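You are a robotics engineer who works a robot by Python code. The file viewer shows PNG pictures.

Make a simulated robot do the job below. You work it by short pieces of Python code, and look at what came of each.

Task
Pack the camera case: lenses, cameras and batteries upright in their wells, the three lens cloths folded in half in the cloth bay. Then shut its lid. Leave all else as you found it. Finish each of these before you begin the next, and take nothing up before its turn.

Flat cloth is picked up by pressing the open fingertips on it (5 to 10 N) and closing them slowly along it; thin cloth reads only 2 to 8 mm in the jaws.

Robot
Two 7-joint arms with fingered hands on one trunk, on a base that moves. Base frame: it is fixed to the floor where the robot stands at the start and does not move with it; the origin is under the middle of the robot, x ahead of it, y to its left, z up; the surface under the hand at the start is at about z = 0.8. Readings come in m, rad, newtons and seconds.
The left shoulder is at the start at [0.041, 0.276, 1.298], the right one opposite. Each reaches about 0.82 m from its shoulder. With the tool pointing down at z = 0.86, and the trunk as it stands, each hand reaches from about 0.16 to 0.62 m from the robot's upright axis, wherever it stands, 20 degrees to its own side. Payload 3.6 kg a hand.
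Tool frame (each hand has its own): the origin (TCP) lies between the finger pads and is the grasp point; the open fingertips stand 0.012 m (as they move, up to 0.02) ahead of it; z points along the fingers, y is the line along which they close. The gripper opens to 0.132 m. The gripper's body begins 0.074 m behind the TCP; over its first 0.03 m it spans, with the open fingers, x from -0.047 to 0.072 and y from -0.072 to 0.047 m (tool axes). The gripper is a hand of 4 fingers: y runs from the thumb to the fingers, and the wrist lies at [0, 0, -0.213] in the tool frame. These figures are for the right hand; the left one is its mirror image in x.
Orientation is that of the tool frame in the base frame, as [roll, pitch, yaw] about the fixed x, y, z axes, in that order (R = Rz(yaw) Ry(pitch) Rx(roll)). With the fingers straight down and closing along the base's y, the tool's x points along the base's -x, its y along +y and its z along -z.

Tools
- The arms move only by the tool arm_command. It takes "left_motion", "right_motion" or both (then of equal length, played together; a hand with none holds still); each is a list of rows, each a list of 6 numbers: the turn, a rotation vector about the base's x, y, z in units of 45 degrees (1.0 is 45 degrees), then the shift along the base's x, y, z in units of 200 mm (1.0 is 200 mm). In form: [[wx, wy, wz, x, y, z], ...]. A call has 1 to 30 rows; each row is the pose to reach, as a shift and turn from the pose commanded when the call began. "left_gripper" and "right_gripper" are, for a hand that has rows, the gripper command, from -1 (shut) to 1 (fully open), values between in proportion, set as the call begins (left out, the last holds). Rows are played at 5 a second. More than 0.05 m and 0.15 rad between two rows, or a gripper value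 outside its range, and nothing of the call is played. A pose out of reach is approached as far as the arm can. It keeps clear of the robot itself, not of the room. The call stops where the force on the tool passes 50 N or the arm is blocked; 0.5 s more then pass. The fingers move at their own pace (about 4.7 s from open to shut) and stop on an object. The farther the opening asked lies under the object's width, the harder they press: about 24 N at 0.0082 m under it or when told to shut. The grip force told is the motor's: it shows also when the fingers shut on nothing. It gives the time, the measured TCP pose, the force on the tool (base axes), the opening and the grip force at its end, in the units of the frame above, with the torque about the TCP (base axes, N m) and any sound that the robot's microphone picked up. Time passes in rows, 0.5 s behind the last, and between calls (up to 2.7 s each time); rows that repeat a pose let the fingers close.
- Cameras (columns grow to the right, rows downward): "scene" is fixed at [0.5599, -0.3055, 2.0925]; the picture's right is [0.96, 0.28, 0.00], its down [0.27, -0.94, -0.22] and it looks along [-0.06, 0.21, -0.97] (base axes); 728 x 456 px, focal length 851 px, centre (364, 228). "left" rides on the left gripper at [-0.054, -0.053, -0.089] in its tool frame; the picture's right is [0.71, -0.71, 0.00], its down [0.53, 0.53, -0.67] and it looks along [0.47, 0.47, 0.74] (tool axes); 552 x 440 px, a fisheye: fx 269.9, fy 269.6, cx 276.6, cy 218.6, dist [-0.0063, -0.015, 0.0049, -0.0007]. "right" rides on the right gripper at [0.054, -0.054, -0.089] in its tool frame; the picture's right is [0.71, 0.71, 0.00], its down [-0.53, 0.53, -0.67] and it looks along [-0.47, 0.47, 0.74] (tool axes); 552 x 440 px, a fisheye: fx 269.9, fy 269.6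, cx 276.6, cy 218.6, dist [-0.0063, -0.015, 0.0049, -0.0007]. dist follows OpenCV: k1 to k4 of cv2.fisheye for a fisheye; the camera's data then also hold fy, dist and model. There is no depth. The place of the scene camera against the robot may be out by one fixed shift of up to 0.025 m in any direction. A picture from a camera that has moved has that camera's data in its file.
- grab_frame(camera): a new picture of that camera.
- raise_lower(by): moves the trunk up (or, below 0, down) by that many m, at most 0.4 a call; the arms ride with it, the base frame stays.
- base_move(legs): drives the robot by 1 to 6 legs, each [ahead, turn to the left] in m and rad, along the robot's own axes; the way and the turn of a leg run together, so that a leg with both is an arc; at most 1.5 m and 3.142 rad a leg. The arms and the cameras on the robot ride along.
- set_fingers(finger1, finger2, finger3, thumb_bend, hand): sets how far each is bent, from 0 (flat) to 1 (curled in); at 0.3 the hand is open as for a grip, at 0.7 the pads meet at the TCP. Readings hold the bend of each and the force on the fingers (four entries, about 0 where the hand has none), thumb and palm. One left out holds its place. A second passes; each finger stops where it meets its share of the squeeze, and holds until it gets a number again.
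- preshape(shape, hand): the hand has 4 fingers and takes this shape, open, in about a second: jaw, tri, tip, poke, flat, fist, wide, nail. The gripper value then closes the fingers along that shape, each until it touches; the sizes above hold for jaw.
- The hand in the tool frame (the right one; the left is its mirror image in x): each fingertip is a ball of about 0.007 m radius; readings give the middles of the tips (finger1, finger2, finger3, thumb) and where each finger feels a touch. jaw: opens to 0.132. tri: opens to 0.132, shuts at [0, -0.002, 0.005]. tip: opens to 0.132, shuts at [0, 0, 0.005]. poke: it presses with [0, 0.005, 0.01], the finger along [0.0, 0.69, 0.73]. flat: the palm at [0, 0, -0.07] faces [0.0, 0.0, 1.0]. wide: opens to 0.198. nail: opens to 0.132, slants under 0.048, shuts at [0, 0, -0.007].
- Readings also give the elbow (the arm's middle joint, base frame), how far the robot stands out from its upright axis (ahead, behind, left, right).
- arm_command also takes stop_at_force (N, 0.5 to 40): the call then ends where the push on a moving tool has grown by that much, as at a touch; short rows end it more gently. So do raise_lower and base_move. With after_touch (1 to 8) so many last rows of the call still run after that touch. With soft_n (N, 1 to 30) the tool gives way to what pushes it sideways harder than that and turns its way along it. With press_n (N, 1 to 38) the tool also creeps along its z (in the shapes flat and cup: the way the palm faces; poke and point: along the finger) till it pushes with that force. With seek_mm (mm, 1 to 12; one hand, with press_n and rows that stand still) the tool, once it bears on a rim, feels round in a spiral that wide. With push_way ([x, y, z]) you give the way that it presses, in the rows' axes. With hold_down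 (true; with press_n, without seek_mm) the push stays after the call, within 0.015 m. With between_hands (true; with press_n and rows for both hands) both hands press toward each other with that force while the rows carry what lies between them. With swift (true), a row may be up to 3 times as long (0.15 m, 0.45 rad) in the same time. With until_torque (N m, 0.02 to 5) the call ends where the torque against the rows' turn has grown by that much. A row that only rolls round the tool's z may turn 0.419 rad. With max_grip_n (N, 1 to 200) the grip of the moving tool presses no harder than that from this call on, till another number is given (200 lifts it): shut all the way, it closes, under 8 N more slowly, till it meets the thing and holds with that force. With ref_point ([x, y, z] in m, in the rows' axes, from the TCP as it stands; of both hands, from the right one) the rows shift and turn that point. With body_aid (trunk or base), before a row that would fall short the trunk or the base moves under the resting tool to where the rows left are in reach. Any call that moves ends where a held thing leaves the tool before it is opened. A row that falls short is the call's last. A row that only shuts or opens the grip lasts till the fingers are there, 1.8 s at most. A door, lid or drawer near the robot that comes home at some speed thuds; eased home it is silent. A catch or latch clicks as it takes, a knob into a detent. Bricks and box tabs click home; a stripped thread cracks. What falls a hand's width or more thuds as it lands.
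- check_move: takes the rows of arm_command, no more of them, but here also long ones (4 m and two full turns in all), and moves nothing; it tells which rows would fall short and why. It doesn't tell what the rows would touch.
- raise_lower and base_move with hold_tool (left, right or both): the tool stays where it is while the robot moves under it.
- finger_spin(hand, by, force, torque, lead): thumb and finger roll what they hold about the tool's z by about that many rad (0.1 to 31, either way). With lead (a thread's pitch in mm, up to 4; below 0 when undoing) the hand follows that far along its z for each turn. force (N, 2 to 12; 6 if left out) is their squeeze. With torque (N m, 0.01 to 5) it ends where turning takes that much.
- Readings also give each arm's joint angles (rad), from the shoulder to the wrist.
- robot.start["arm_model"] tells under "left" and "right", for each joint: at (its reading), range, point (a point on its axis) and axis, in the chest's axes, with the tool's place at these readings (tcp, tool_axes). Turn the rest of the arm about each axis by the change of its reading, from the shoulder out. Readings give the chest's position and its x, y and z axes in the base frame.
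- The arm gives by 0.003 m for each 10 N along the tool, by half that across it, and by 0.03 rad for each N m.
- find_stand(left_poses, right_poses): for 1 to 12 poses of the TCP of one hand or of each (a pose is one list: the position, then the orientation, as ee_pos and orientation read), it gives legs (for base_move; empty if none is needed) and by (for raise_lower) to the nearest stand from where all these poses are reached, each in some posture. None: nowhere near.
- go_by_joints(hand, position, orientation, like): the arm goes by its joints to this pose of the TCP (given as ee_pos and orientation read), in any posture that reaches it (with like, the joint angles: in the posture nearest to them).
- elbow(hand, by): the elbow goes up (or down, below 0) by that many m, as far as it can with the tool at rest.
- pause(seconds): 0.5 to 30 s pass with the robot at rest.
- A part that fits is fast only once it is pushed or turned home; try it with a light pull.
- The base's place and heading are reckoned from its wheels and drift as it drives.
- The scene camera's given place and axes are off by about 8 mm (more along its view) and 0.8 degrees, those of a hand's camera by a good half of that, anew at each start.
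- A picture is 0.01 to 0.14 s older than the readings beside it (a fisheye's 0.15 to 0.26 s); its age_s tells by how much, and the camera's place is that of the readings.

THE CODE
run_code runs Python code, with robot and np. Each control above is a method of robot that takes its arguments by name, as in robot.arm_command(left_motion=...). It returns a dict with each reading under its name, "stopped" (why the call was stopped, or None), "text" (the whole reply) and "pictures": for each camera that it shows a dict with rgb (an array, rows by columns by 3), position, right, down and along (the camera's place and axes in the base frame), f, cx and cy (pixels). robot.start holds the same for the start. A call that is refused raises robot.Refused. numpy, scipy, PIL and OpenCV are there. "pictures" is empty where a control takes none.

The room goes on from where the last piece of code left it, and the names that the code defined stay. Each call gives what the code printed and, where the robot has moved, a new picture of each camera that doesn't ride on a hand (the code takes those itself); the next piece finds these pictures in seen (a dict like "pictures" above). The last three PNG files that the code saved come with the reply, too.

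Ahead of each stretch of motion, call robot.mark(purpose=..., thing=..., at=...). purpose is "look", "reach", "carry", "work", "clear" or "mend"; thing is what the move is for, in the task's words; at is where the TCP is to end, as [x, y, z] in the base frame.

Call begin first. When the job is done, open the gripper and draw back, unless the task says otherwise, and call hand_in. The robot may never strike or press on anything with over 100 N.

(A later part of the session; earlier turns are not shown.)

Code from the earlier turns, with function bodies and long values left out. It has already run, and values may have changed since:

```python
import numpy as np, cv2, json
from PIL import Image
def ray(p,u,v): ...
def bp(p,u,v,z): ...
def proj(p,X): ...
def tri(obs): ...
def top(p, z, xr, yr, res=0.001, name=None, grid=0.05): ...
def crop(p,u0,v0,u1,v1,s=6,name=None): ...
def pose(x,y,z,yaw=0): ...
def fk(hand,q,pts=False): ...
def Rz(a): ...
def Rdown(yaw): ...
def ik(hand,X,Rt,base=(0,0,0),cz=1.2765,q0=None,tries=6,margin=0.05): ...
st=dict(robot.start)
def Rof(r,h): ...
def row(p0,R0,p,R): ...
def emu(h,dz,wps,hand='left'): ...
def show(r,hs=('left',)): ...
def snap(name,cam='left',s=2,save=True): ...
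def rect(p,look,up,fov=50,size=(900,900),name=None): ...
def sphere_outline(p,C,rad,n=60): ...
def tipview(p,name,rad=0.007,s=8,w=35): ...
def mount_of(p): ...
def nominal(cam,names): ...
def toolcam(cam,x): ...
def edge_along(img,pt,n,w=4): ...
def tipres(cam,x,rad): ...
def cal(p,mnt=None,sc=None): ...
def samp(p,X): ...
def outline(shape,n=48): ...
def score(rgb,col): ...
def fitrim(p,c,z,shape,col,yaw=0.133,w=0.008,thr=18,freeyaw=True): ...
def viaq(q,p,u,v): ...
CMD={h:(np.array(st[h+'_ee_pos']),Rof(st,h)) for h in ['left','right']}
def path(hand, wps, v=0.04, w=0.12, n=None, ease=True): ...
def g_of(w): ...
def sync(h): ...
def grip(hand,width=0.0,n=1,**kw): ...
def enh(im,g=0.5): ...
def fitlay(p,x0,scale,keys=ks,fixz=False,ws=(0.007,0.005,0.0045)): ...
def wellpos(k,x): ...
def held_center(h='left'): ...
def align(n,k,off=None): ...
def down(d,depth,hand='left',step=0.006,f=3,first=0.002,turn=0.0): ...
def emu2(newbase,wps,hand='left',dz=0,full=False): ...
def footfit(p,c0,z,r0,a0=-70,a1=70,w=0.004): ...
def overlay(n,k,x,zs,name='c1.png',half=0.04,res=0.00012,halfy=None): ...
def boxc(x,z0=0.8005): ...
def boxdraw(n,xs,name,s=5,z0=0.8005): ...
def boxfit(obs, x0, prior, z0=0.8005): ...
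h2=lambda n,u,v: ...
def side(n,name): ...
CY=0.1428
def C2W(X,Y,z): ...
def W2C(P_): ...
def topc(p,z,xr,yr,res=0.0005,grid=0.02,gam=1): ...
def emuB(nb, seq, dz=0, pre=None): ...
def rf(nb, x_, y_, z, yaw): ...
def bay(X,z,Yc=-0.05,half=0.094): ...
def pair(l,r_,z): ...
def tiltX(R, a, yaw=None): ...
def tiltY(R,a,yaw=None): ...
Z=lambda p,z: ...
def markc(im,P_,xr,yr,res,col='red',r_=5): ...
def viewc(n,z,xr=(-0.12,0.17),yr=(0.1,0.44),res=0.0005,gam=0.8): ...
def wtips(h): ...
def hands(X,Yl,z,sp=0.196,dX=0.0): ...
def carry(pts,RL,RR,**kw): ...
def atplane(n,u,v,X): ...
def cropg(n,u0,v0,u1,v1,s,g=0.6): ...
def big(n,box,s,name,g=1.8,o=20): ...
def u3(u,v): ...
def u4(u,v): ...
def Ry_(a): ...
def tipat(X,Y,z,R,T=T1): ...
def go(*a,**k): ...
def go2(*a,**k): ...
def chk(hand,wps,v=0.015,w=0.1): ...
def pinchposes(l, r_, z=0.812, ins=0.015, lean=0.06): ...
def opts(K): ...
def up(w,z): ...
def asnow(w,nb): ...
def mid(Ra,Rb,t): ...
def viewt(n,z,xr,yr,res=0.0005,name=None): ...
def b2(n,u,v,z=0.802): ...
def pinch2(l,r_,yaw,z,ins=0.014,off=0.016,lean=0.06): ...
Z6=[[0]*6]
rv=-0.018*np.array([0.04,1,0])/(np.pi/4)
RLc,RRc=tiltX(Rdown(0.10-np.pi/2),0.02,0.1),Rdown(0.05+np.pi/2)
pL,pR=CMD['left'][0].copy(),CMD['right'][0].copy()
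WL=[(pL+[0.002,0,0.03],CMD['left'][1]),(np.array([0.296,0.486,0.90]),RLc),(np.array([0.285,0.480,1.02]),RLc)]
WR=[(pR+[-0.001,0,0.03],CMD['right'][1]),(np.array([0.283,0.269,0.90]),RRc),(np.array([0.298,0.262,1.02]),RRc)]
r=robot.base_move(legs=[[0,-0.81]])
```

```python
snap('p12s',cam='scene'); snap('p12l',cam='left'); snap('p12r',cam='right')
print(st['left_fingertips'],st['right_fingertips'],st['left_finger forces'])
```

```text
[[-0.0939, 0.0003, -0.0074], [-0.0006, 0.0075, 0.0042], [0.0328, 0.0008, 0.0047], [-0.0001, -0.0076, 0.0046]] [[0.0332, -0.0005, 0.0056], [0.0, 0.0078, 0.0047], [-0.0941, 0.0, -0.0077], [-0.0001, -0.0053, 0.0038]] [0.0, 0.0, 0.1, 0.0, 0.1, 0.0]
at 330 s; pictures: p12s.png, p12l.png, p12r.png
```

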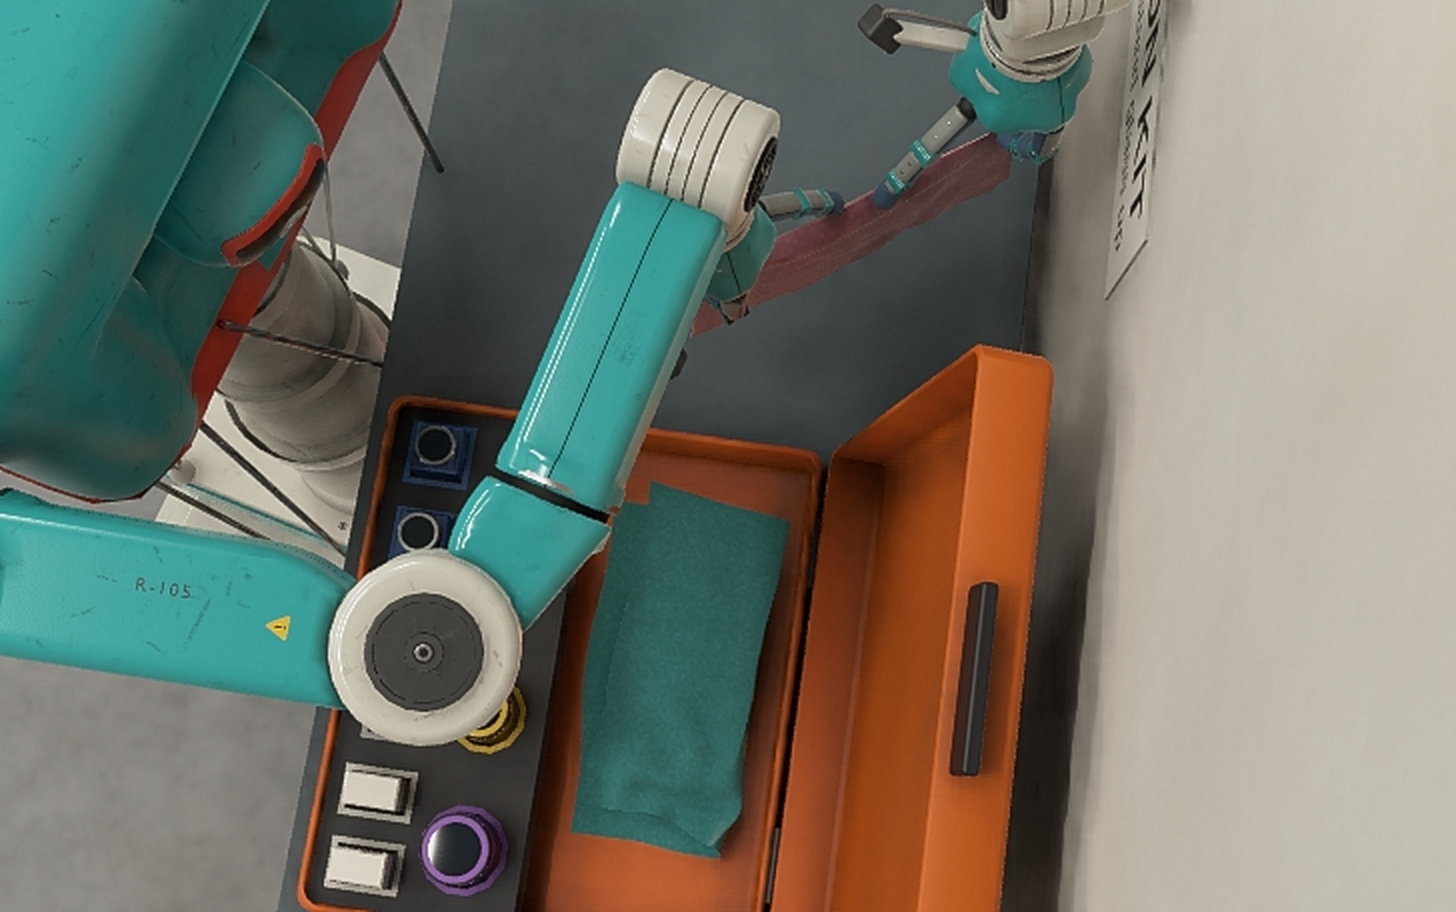

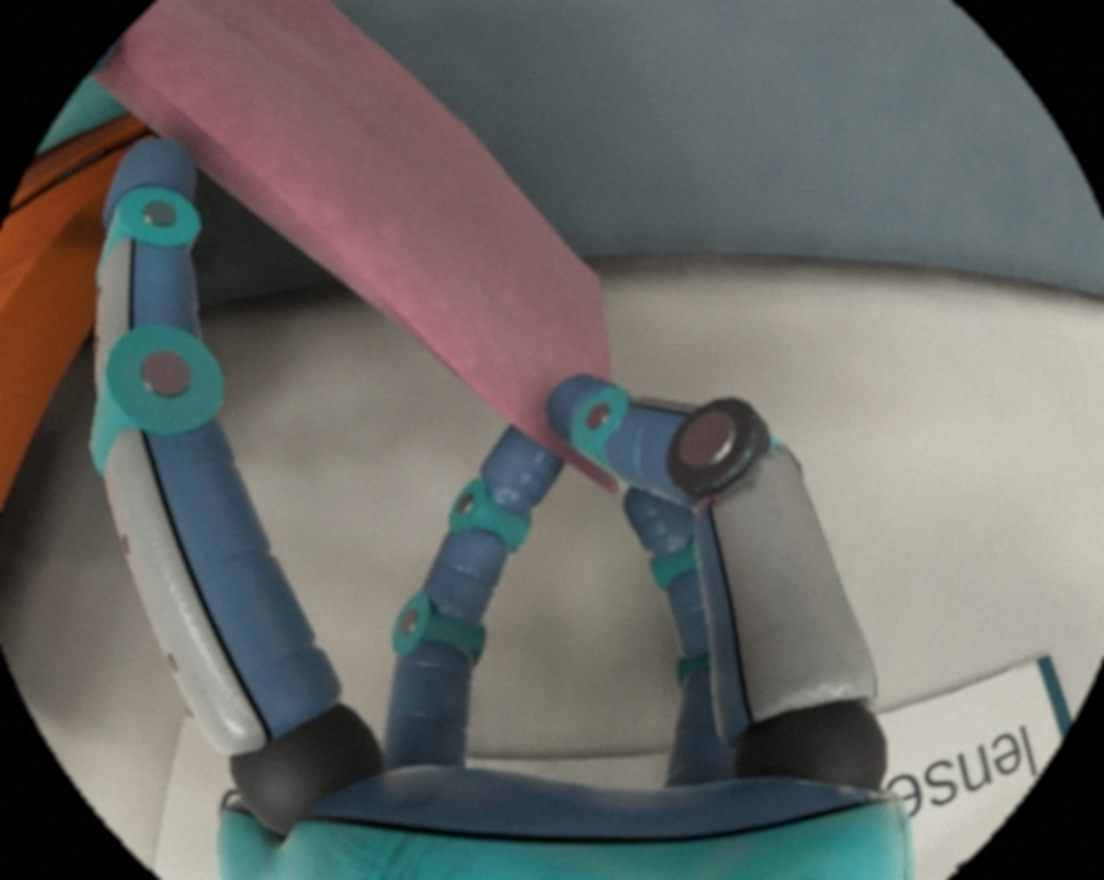

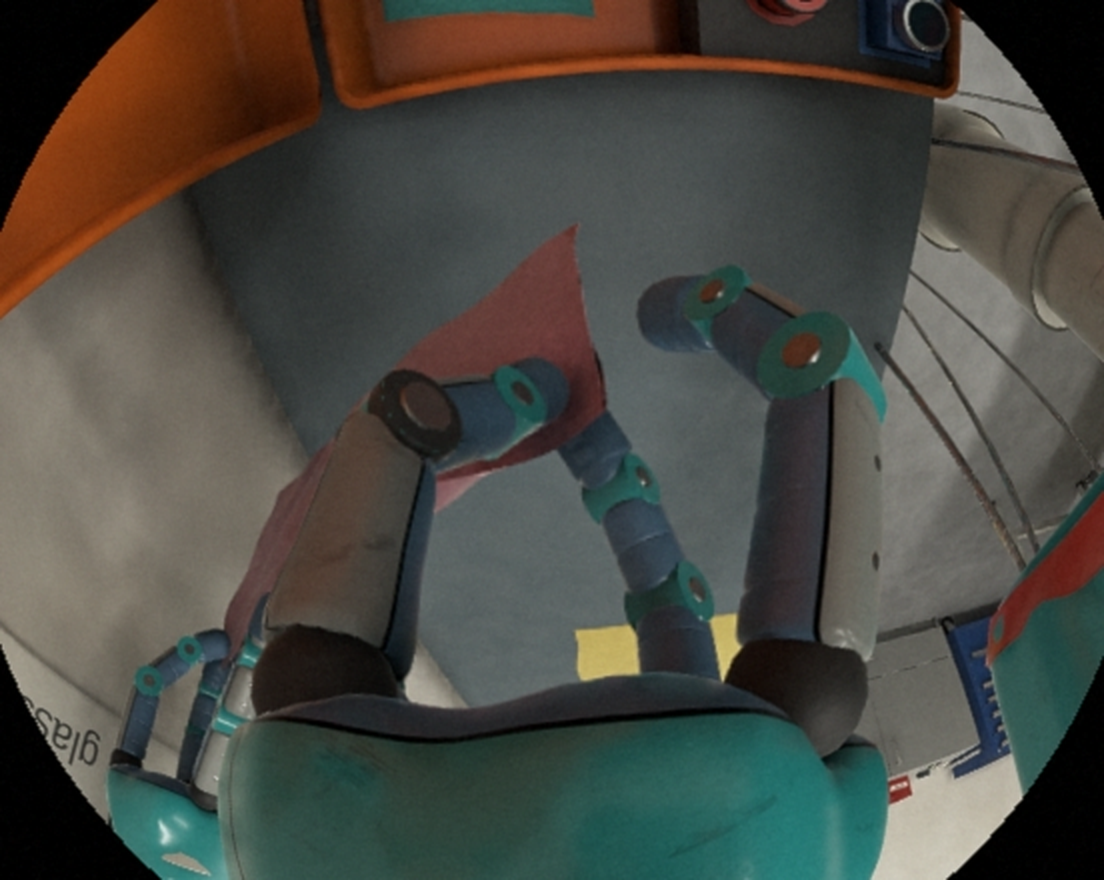

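```python
def swing(endL,endR,RLe,RRe,ts,zs,bulge=(0,0)):
    pL,RLs=CMD['left']; pR,RRs=CMD['right']
    m0,m1=(pL+pR)/2,(endL+endR)/2; d0,d1=(pL-pR)[:2],(endL-endR)[:2]
    a0,a1=np.arctan2(d0[1],d0[0]),np.arctan2(d1[1],d1[0]); a1=a0+(a1-a0+np.pi)%(2*np.pi)-np.pi
    WL,WR=[],[]
    for t,z in zip(ts,zs):
        m=m0[:2]*(1-t)+m1[:2]*t+np.array(bulge)*4*t*(1-t); a_=a0*(1-t)+a1*t; L=np.linalg.norm(d0)*(1-t)+np.linalg.norm(d1)*t
        d=L/2*np.array([np.cos(a_),np.sin(a_)])
        WL.append((np.r_[m+d,z],mid(RLs,RLe,t))); WR.append((np.r_[m-d,z],mid(RRs,RRe,t)))
    return WL,WR
RLb,RRb=Rdown(CY+0.06-np.pi/2),Rdown(CY+0.05+np.pi/2)
eL,eR=hands(0.060,0.062,0.95,0.224)
WL,WR=swing(eL,eR,RLb,RRb,[0.25,0.5,0.75,1],[1.015,1.005,0.985,0.95])
for a_,b_ in zip(WL,WR): print(W2C(a_[0]).round(3),W2C(b_[0]).round(3))
full=[hands(*p,0.224) for p in [(0.060,0.062,0.922),(0.10,0.062,0.89),(0.158,0.062,0.845)]]
go2(WL+[(h[0],RLb) for h in full],WR+[(h[1],RRb) for h in full],v=0.03,check='only')
```

```text
[0.238 0.265 1.015] [0.101 0.092 1.015]
[0.181 0.202 1.005] [0.085 0.002 1.005]
[0.121 0.135 0.985] [ 0.072 -0.082  0.985]
[0.06  0.062 0.95 ] [ 0.06  -0.162  0.95 ]
ok 20
at 330 s; pictures: scene
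```

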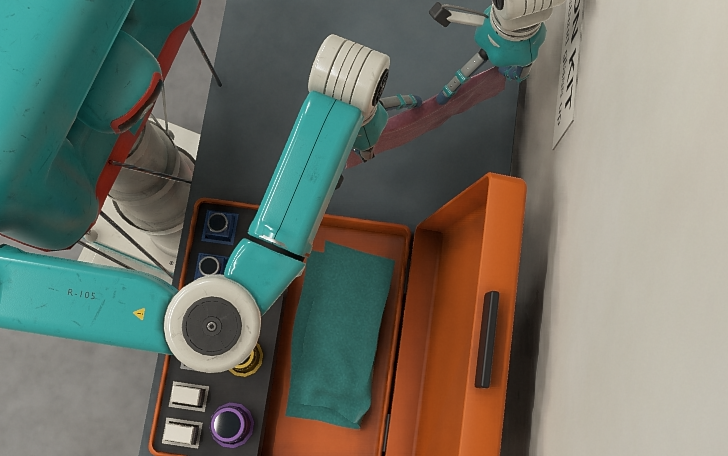

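```python
WL,WR=swing(eL,eR,RLb,RRb,[0.25,0.5,0.75,1],[1.017,1.012,0.997,0.95])
r=go2(WL,WR,v=0.024,w=0.08,hold=4)
snap('p13s',cam='scene'); snap('p13l',cam='left'); snap('p13r',cam='right')
```

```text
stopped: None t 334.6 base [0.049, 0.0016, -0.095] chest [0.0505, 0.0025, 1.2251]
left p [0.3914, -0.1014, 0.9503] o [-3.14, -0.002, 1.775] F [-0.1, 0.2, -0.3] T [-0.05, -0.02, 0.02] w 0.0799 gf 0.0 ff [0.1, 0.1, 0.0, 0.0, 0.1, 0.0]
   q [1.531, 0.176, -1.438, 1.538, -1.649, 1.41, -1.183] elbow [0.4149, 0.1829, 1.2141]
right p [0.4235, -0.3223, 0.9495] o [3.14, 0.002, -1.381] F [-0.3, 0.5, 0.0] T [-0.08, -0.01, 0.01] w 0.0188 gf 0.0 ff [0.0, 0.0, 0.0, 0.1, 0.1, 0.1]
   q [0.984, 1.143, -1.059, 2.002, -1.751, 1.506, 0.75] elbow [0.231, -0.538, 1.188]
left tips [[-0.0939, 0.0003, -0.0074], [-0.0006, 0.0075, 0.0042], [0.0328, 0.0008, 0.0047], [-0.0001, -0.0076, 0.0046]] [0.08, 0.71, 0.54, 0.69]
right tips [[0.0332, -0.0005, 0.0056], [0.0, 0.0078, 0.0047], [-0.0941, 0.0, -0.0077], [-0.0001, -0.0061, 0.005]] [0.54, 0.7, 0.08, 0.71]
at 336 s; pictures: scene, p13s.png, p13l.png, p13r.png
```

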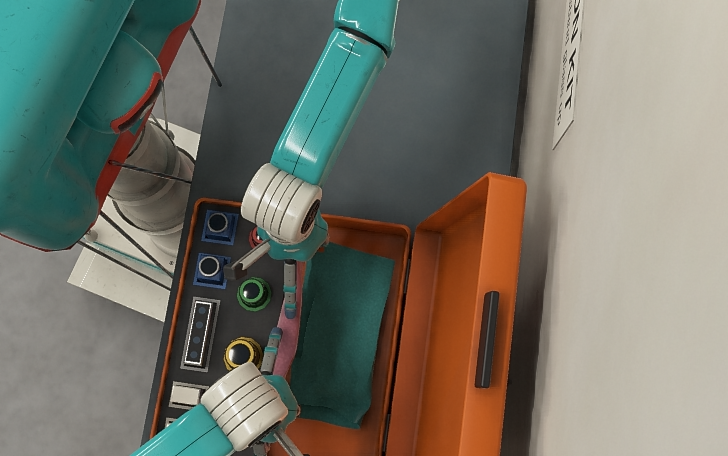

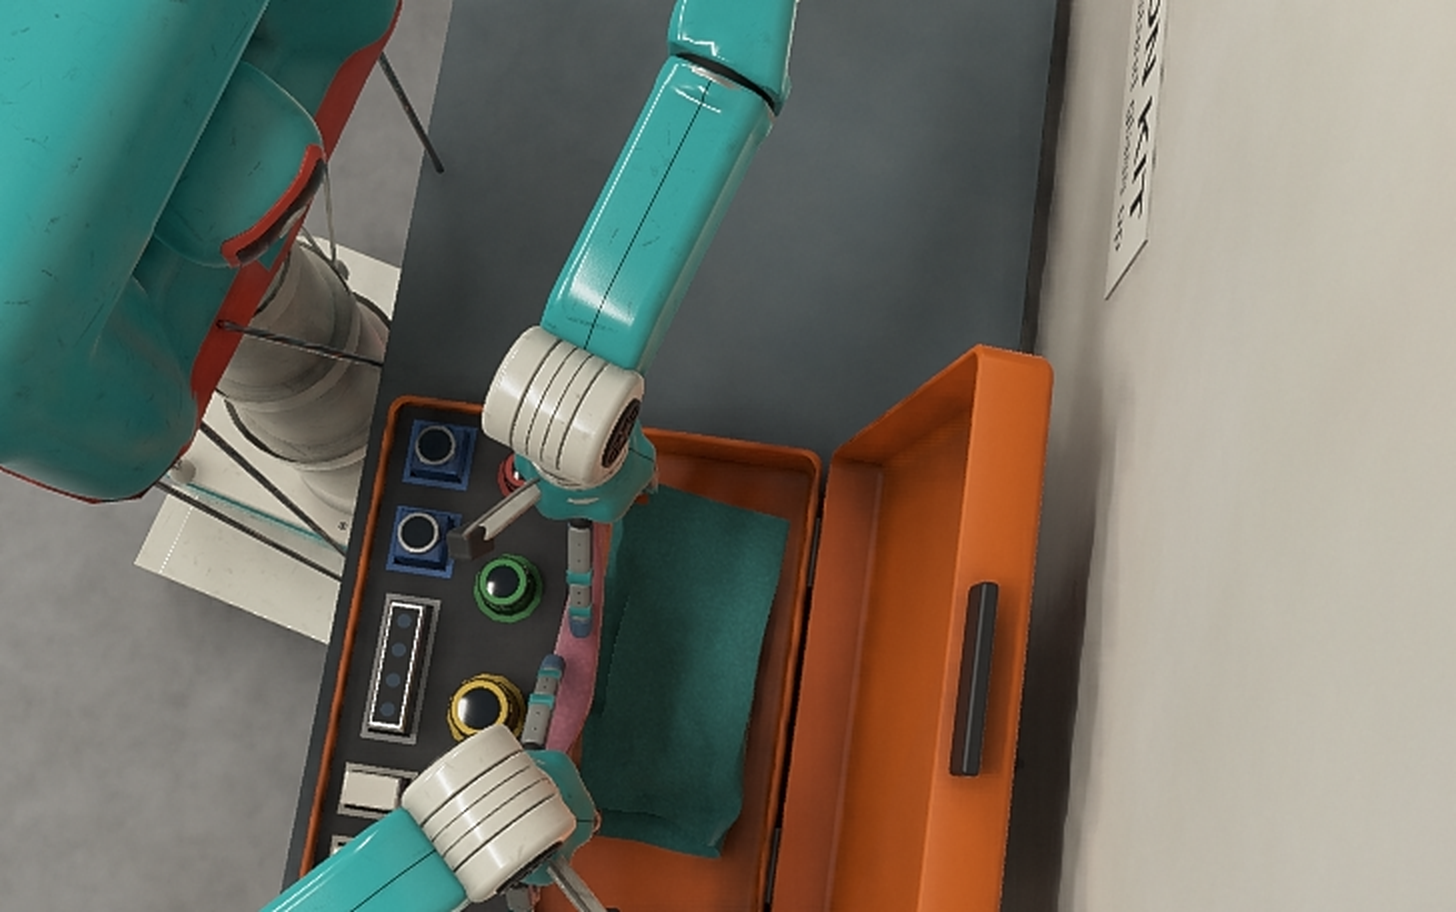

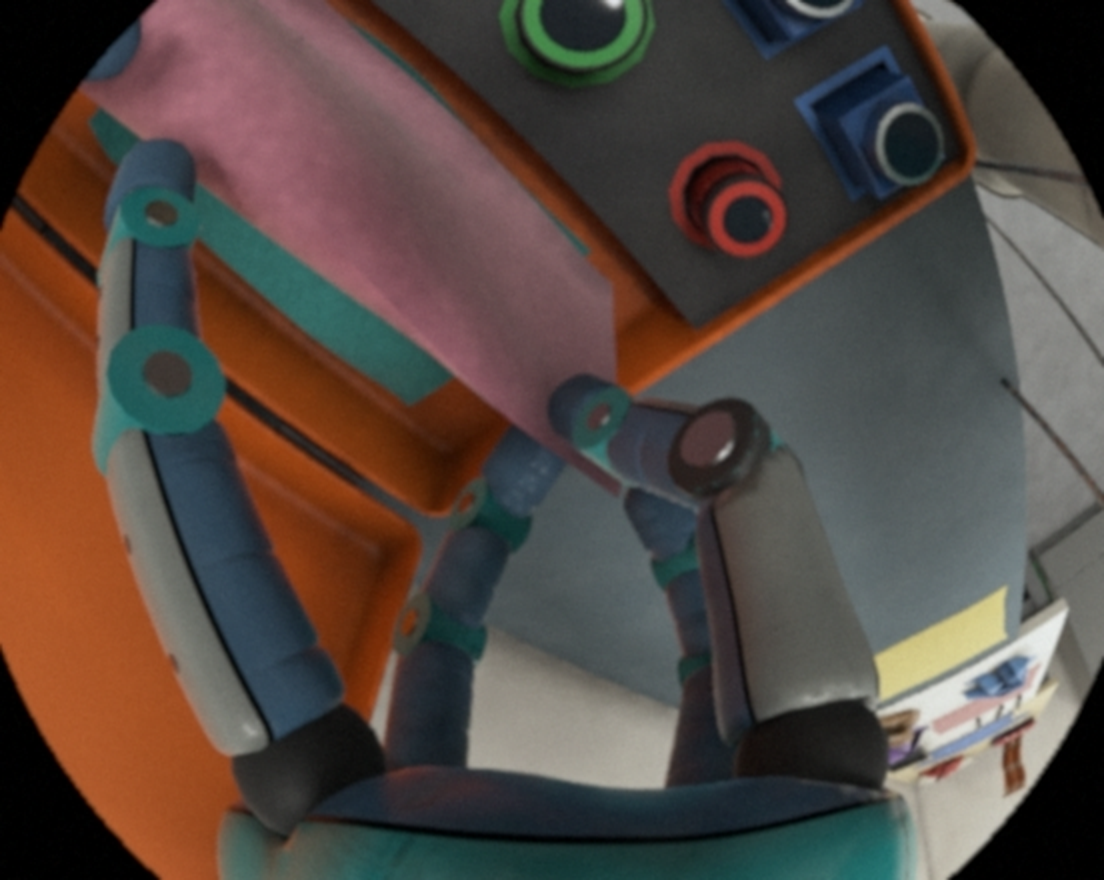

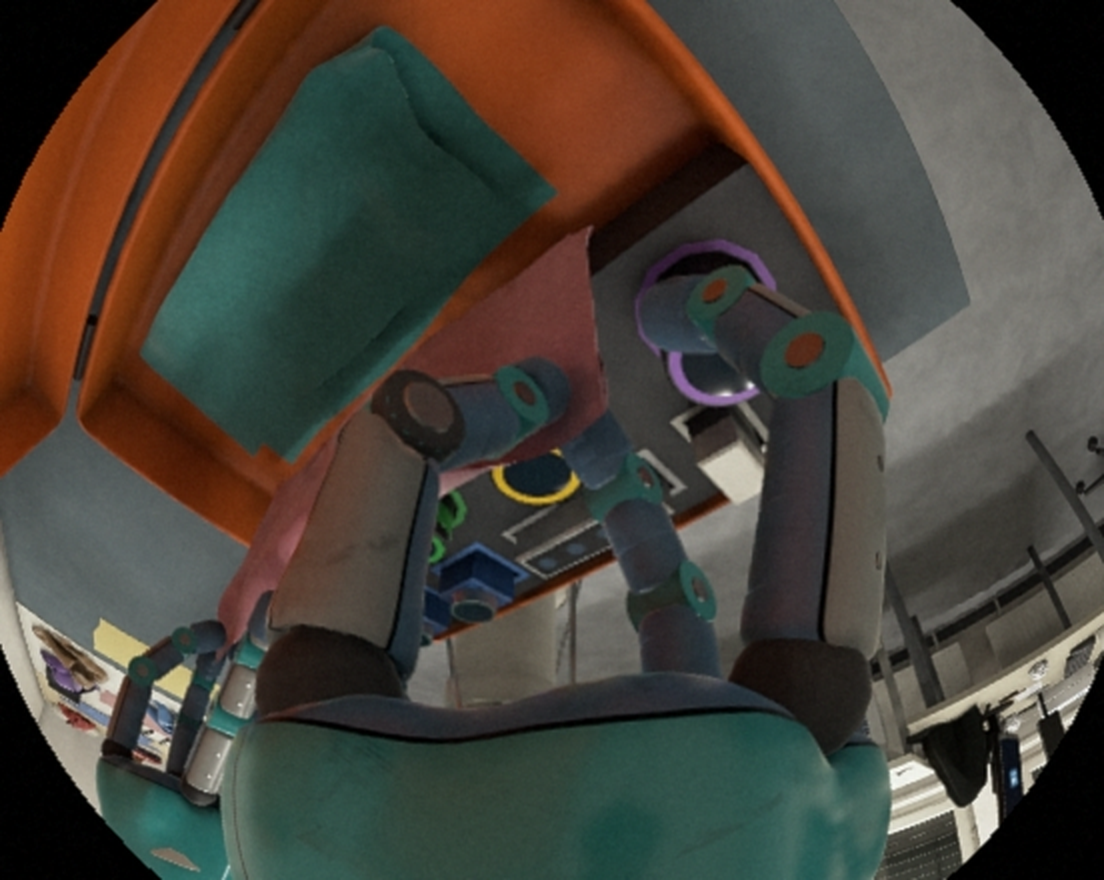

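```python
snap('p14l',cam='left',save=False); snap('p14r',cam='right',save=False)
xr2=(-0.12,0.24); yr2=(-0.27,0.15)
Image.fromarray(viewc('p14l',0.848,xr2,yr2,0.0004,gam=0.7)).save('w0.png')
Image.fromarray(viewc('p14r',0.848,xr2,yr2,0.0004,gam=0.7)).save('w1.png')
Image.fromarray(viewc('c0r',0.848,xr2,yr2,0.0004,gam=0.7)).save('w2.png')
```

```text
at 337 s; pictures: w0.png, w1.png, w2.png
```

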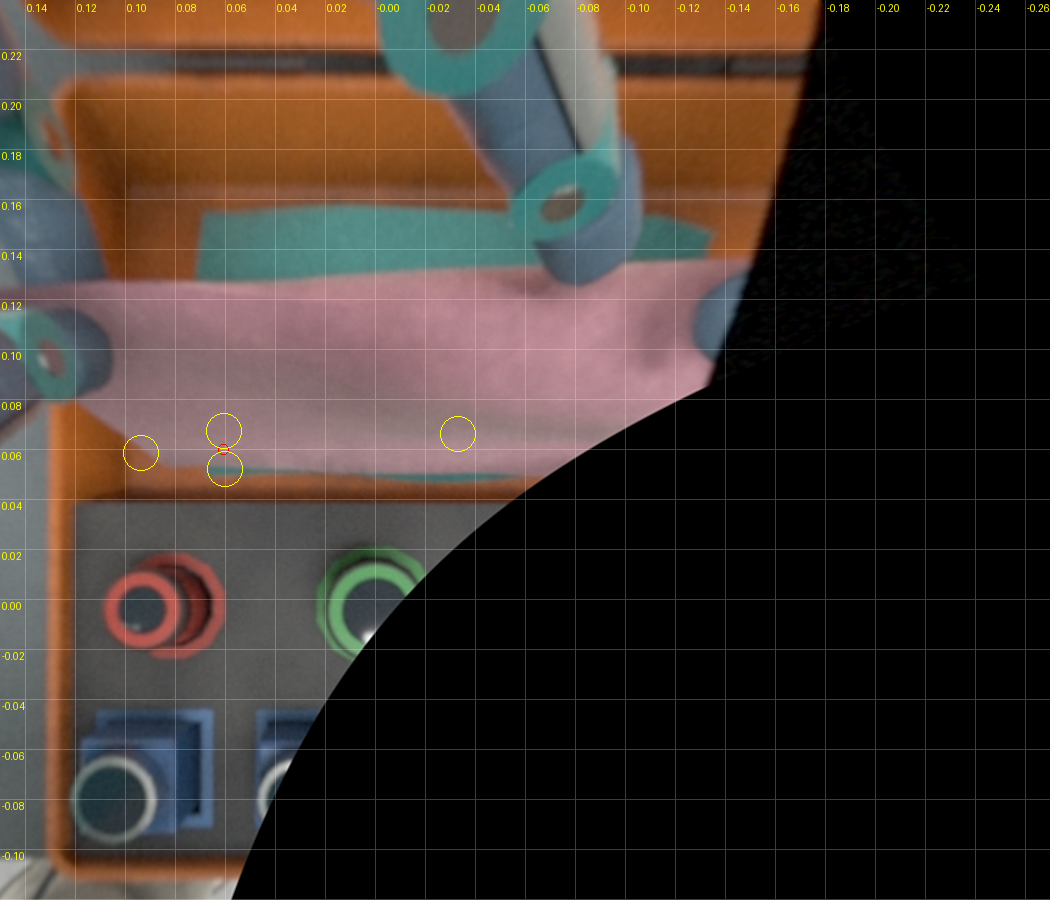

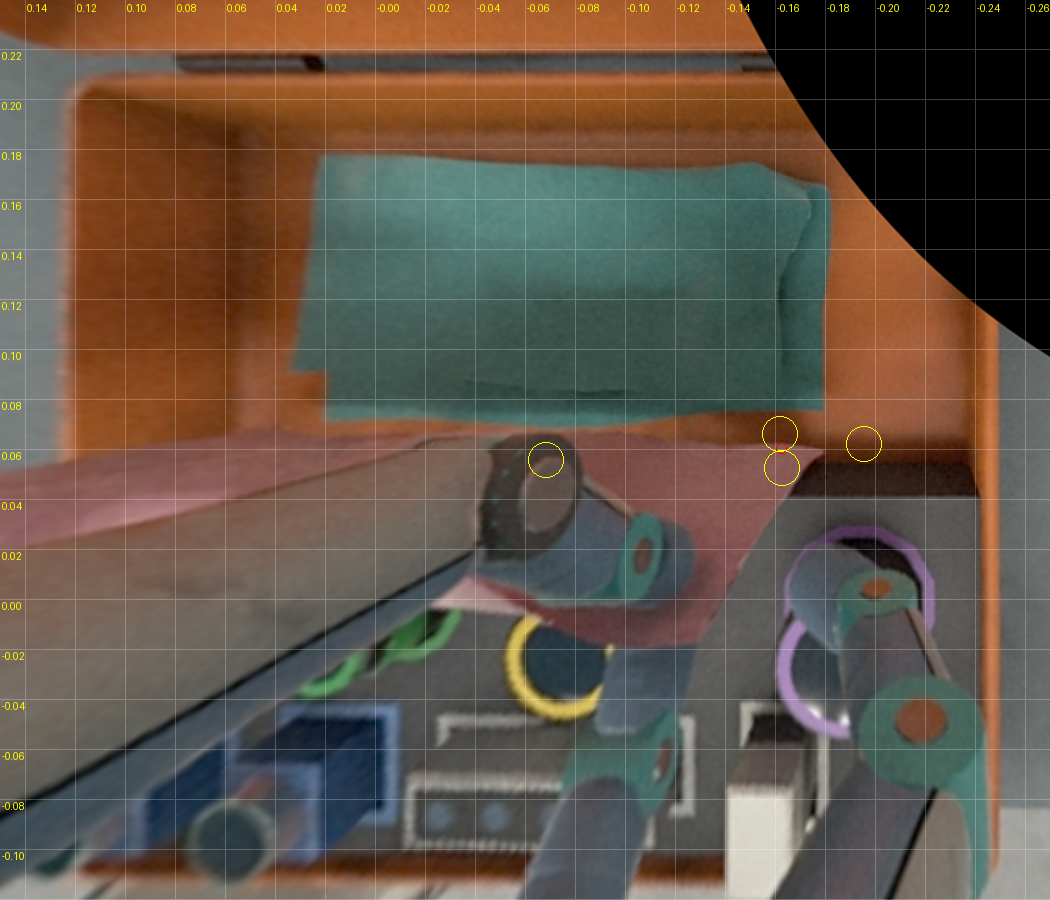

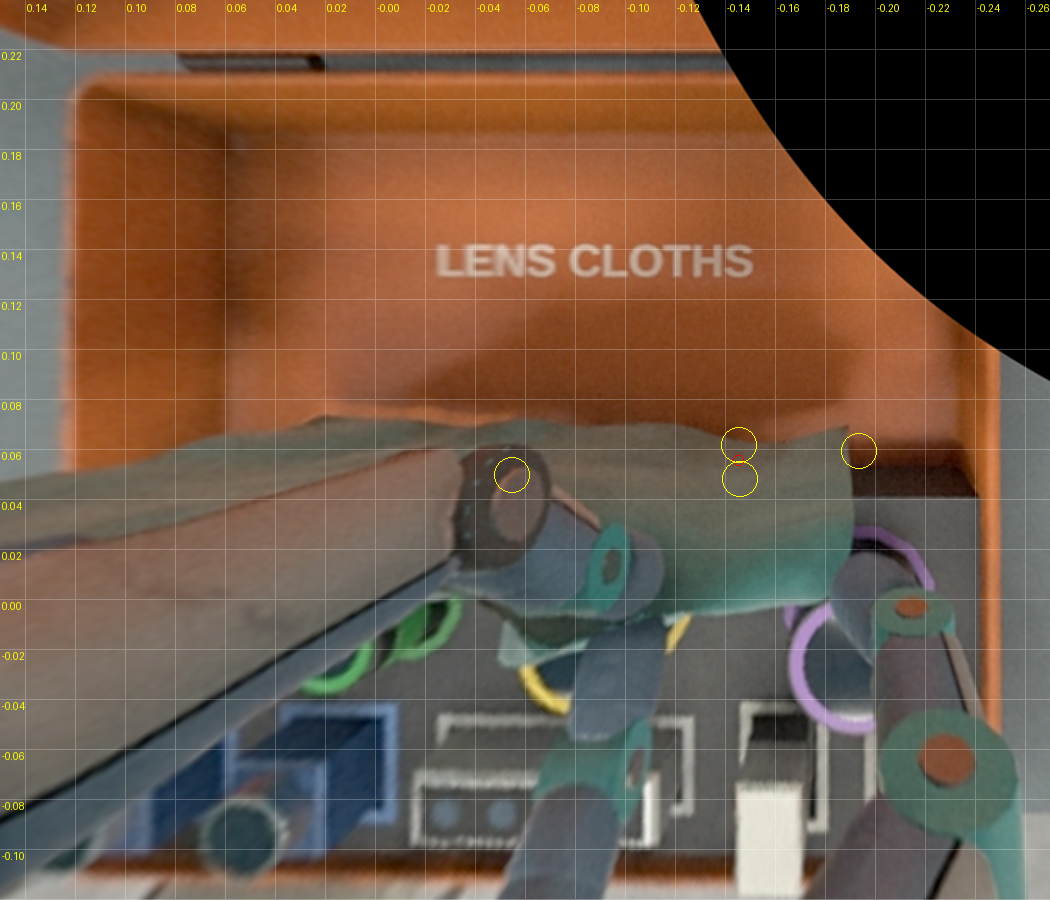

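```python
SP=0.224
r=carry([(0.061,0.062,0.921,SP),(0.080,0.062,0.902,SP),(0.118,0.062,0.875,SP)],RLb,RRb,v=0.010,hold=3)
snap('p15s',cam='scene'); snap('p15l',cam='left'); snap('p15r',cam='right')
```

```text
stopped: None t 342.4 base [0.049, 0.0016, -0.095] chest [0.0506, 0.0025, 1.2251]
left p [0.4491, -0.0927, 0.8752] o [-3.138, -0.002, 1.773] F [-0.4, 0.4, 0.1] T [-0.07, -0.06, 0.0] w 0.0799 gf 0.0 ff [0.0, 0.0, 0.0, 0.0, 0.0, 0.1]
   q [1.415, 0.129, -1.525, 1.265, -1.703, 1.295, -1.414] elbow [0.407, 0.1807, 1.172]
right p [0.4807, -0.3141, 0.8746] o [3.138, 0.002, -1.379] F [-0.5, 0.6, 0.1] T [-0.09, -0.03, 0.01] w 0.0188 gf 0.1 ff [0.1, 0.0, 0.0, 0.0, 0.1, 0.1]
   q [0.963, 0.93, -1.138, 1.665, -1.866, 1.41, 0.613] elbow [0.264, -0.4981, 1.1442]
left tips [[-0.0939, 0.0003, -0.0074], [-0.0006, 0.0075, 0.0042], [0.0328, 0.0008, 0.0047], [-0.0004, -0.0061, 0.0045]] [0.08, 0.7, 0.54, 0.69]
right tips [[0.0332, -0.0005, 0.0056], [0.0, 0.0078, 0.0047], [-0.0941, 0.0, -0.0077], [-0.0001, -0.0061, 0.005]] [0.54, 0.7, 0.08, 0.71]
at 344 s; pictures: scene, p15s.png, p15l.png, p15r.png
```

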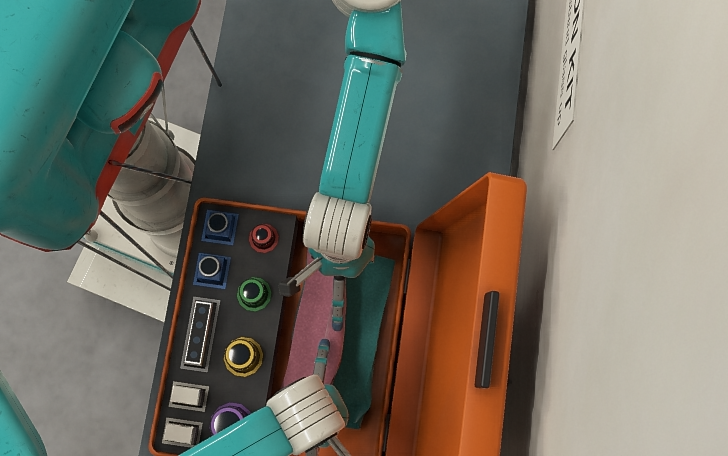

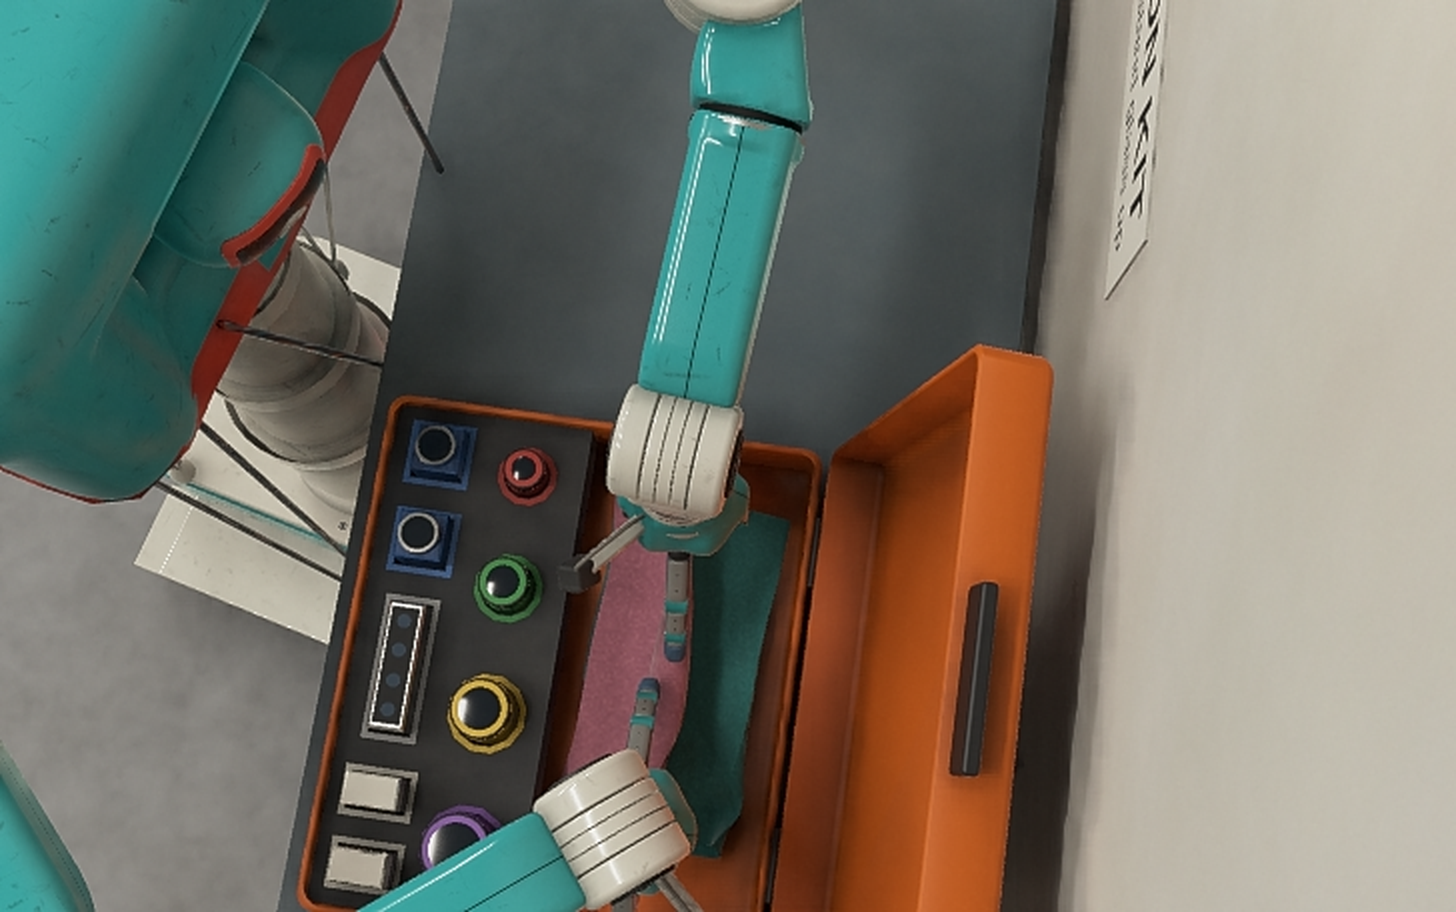

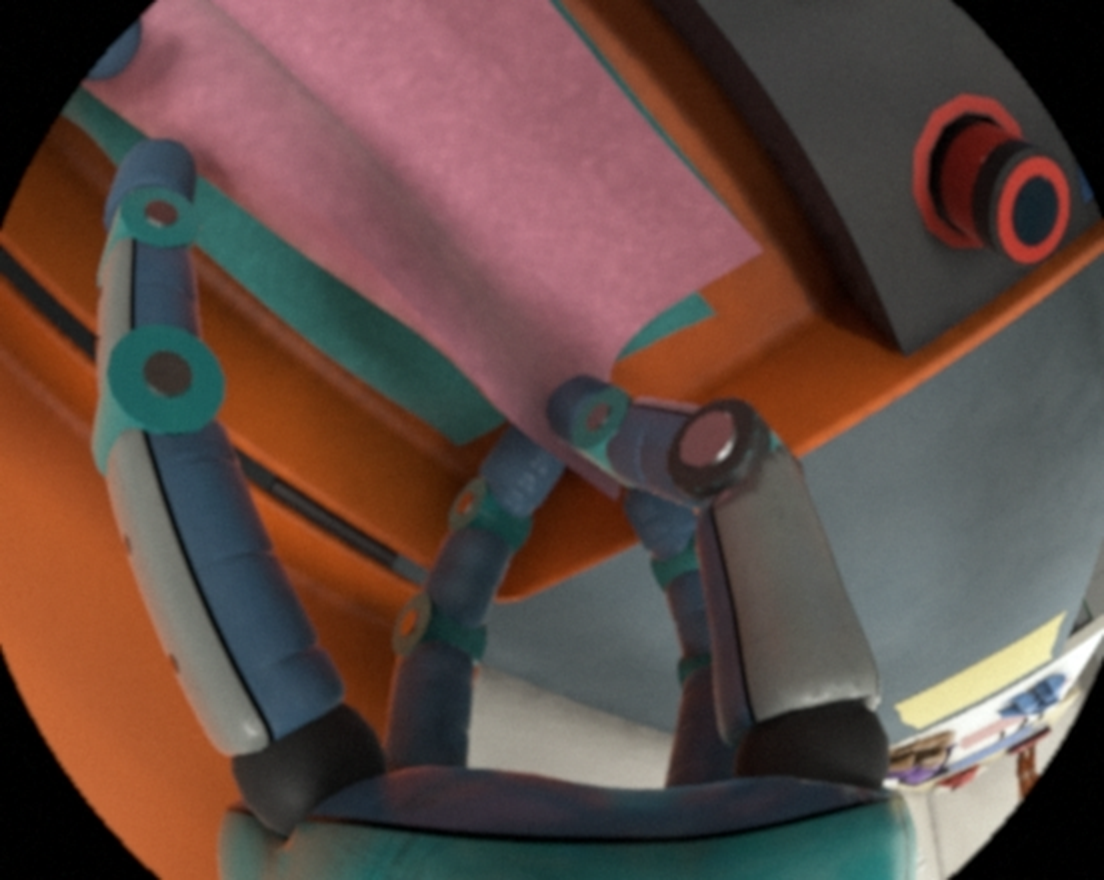

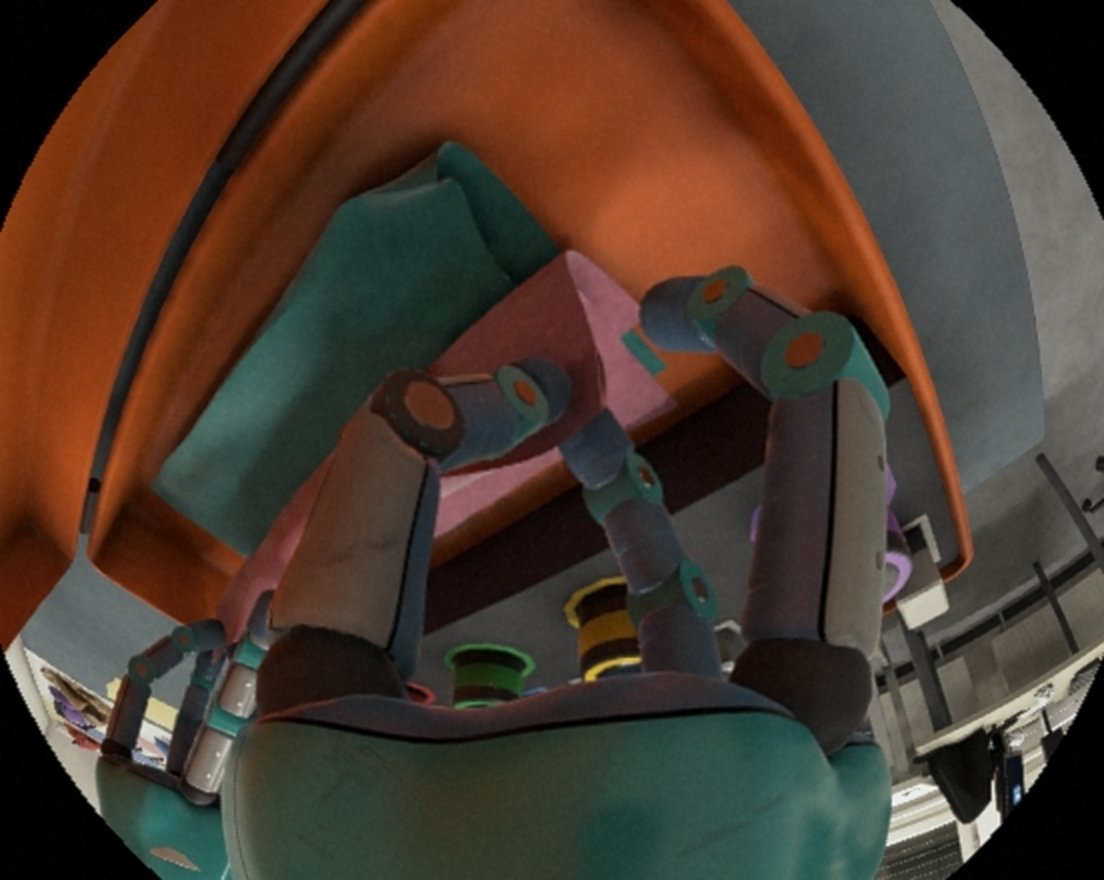

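```python
r=carry([(0.140,0.062,0.858,SP),(0.156,0.061,0.845,SP)],RLb,RRb,v=0.009,hold=1,stop_at_force=5)
assert not r['stopped']
robot.mark(purpose='clear',thing='pink lens cloth',at=[float(v) for v in C2W(0.13,0.07,0.93)])
r=robot.set_fingers(hand='left',thumb_bend=0.5,finger2=0.68)
r=robot.set_fingers(hand='right',finger2=0.6,thumb_bend=0.67); show(r,('left','right'))
snap('p16s',cam='scene'); snap('p16l',cam='left'); snap('p16r',cam='right')
```

```text
stopped: None t 349.3 base [0.049, 0.0016, -0.095] chest [0.0506, 0.0024, 1.2251]
left p [0.4864, -0.0885, 0.8456] o [-3.138, 0.0, 1.773] F [-0.5, 0.1, -0.2] T [-0.05, -0.05, 0.0] w 0.0799 gf 0.1 ff [0.0, 0.0, 0.1, 0.0, 0.0, 0.1]
   q [1.37, 0.077, -1.538, 1.044, -1.693, 1.251, -1.588] elbow [0.3981, 0.171, 1.154]
right p [0.5186, -0.3096, 0.8444] o [3.138, 0.002, -1.381] F [-0.4, 0.3, 0.2] T [-0.04, -0.04, 0.0] w 0.0188 gf 0.1 ff [0.0, 0.0, 0.0, 0.0, 0.1, 0.1]
   q [0.984, 0.801, -1.162, 1.422, -1.881, 1.363, 0.503] elbow [0.286, -0.4669, 1.1279]
left tips [[-0.0939, 0.0003, -0.0074], [-0.0006, 0.0075, 0.0042], [0.0328, 0.0008, 0.0047], [-0.0007, -0.0059, 0.0034]] [0.08, 0.7, 0.54, 0.69]
right tips [[0.0332, -0.0005, 0.0056], [0.0, 0.0078, 0.0047], [-0.0941, 0.0, -0.0077], [-0.0001, -0.0061, 0.005]] [0.54, 0.7, 0.08, 0.71]
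stopped: None t 351.6 base [0.049, 0.0016, -0.095] chest [0.0507, 0.0025, 1.2251]
left p [0.4866, -0.0883, 0.8457] o [-3.138, 0.0, 1.773] F [-0.2, 0.1, -0.1] T [-0.03, -0.04, 0.0] w 0.0874 gf 0.1 ff [0.0, 0.0, 0.0, 0.1, 0.0, 0.1]
   q [1.37, 0.077, -1.538, 1.044, -1.693, 1.251, -1.588] elbow [0.399, 0.1711, 1.1542]
right p [0.5185, -0.3095, 0.8446] o [3.138, 0.002, -1.381] F [-0.4, 0.5, 0.1] T [-0.06, -0.04, 0.01] w 0.0205 gf 0.1 ff [0.0, 0.0, 0.0, 0.0, 0.0, 0.0]
   q [0.984, 0.801, -1.162, 1.422, -1.881, 1.363, 0.503] elbow [0.2858, -0.468, 1.1281]
at 352 s; pictures: scene, p16s.png, p16l.png, p16r.png
```

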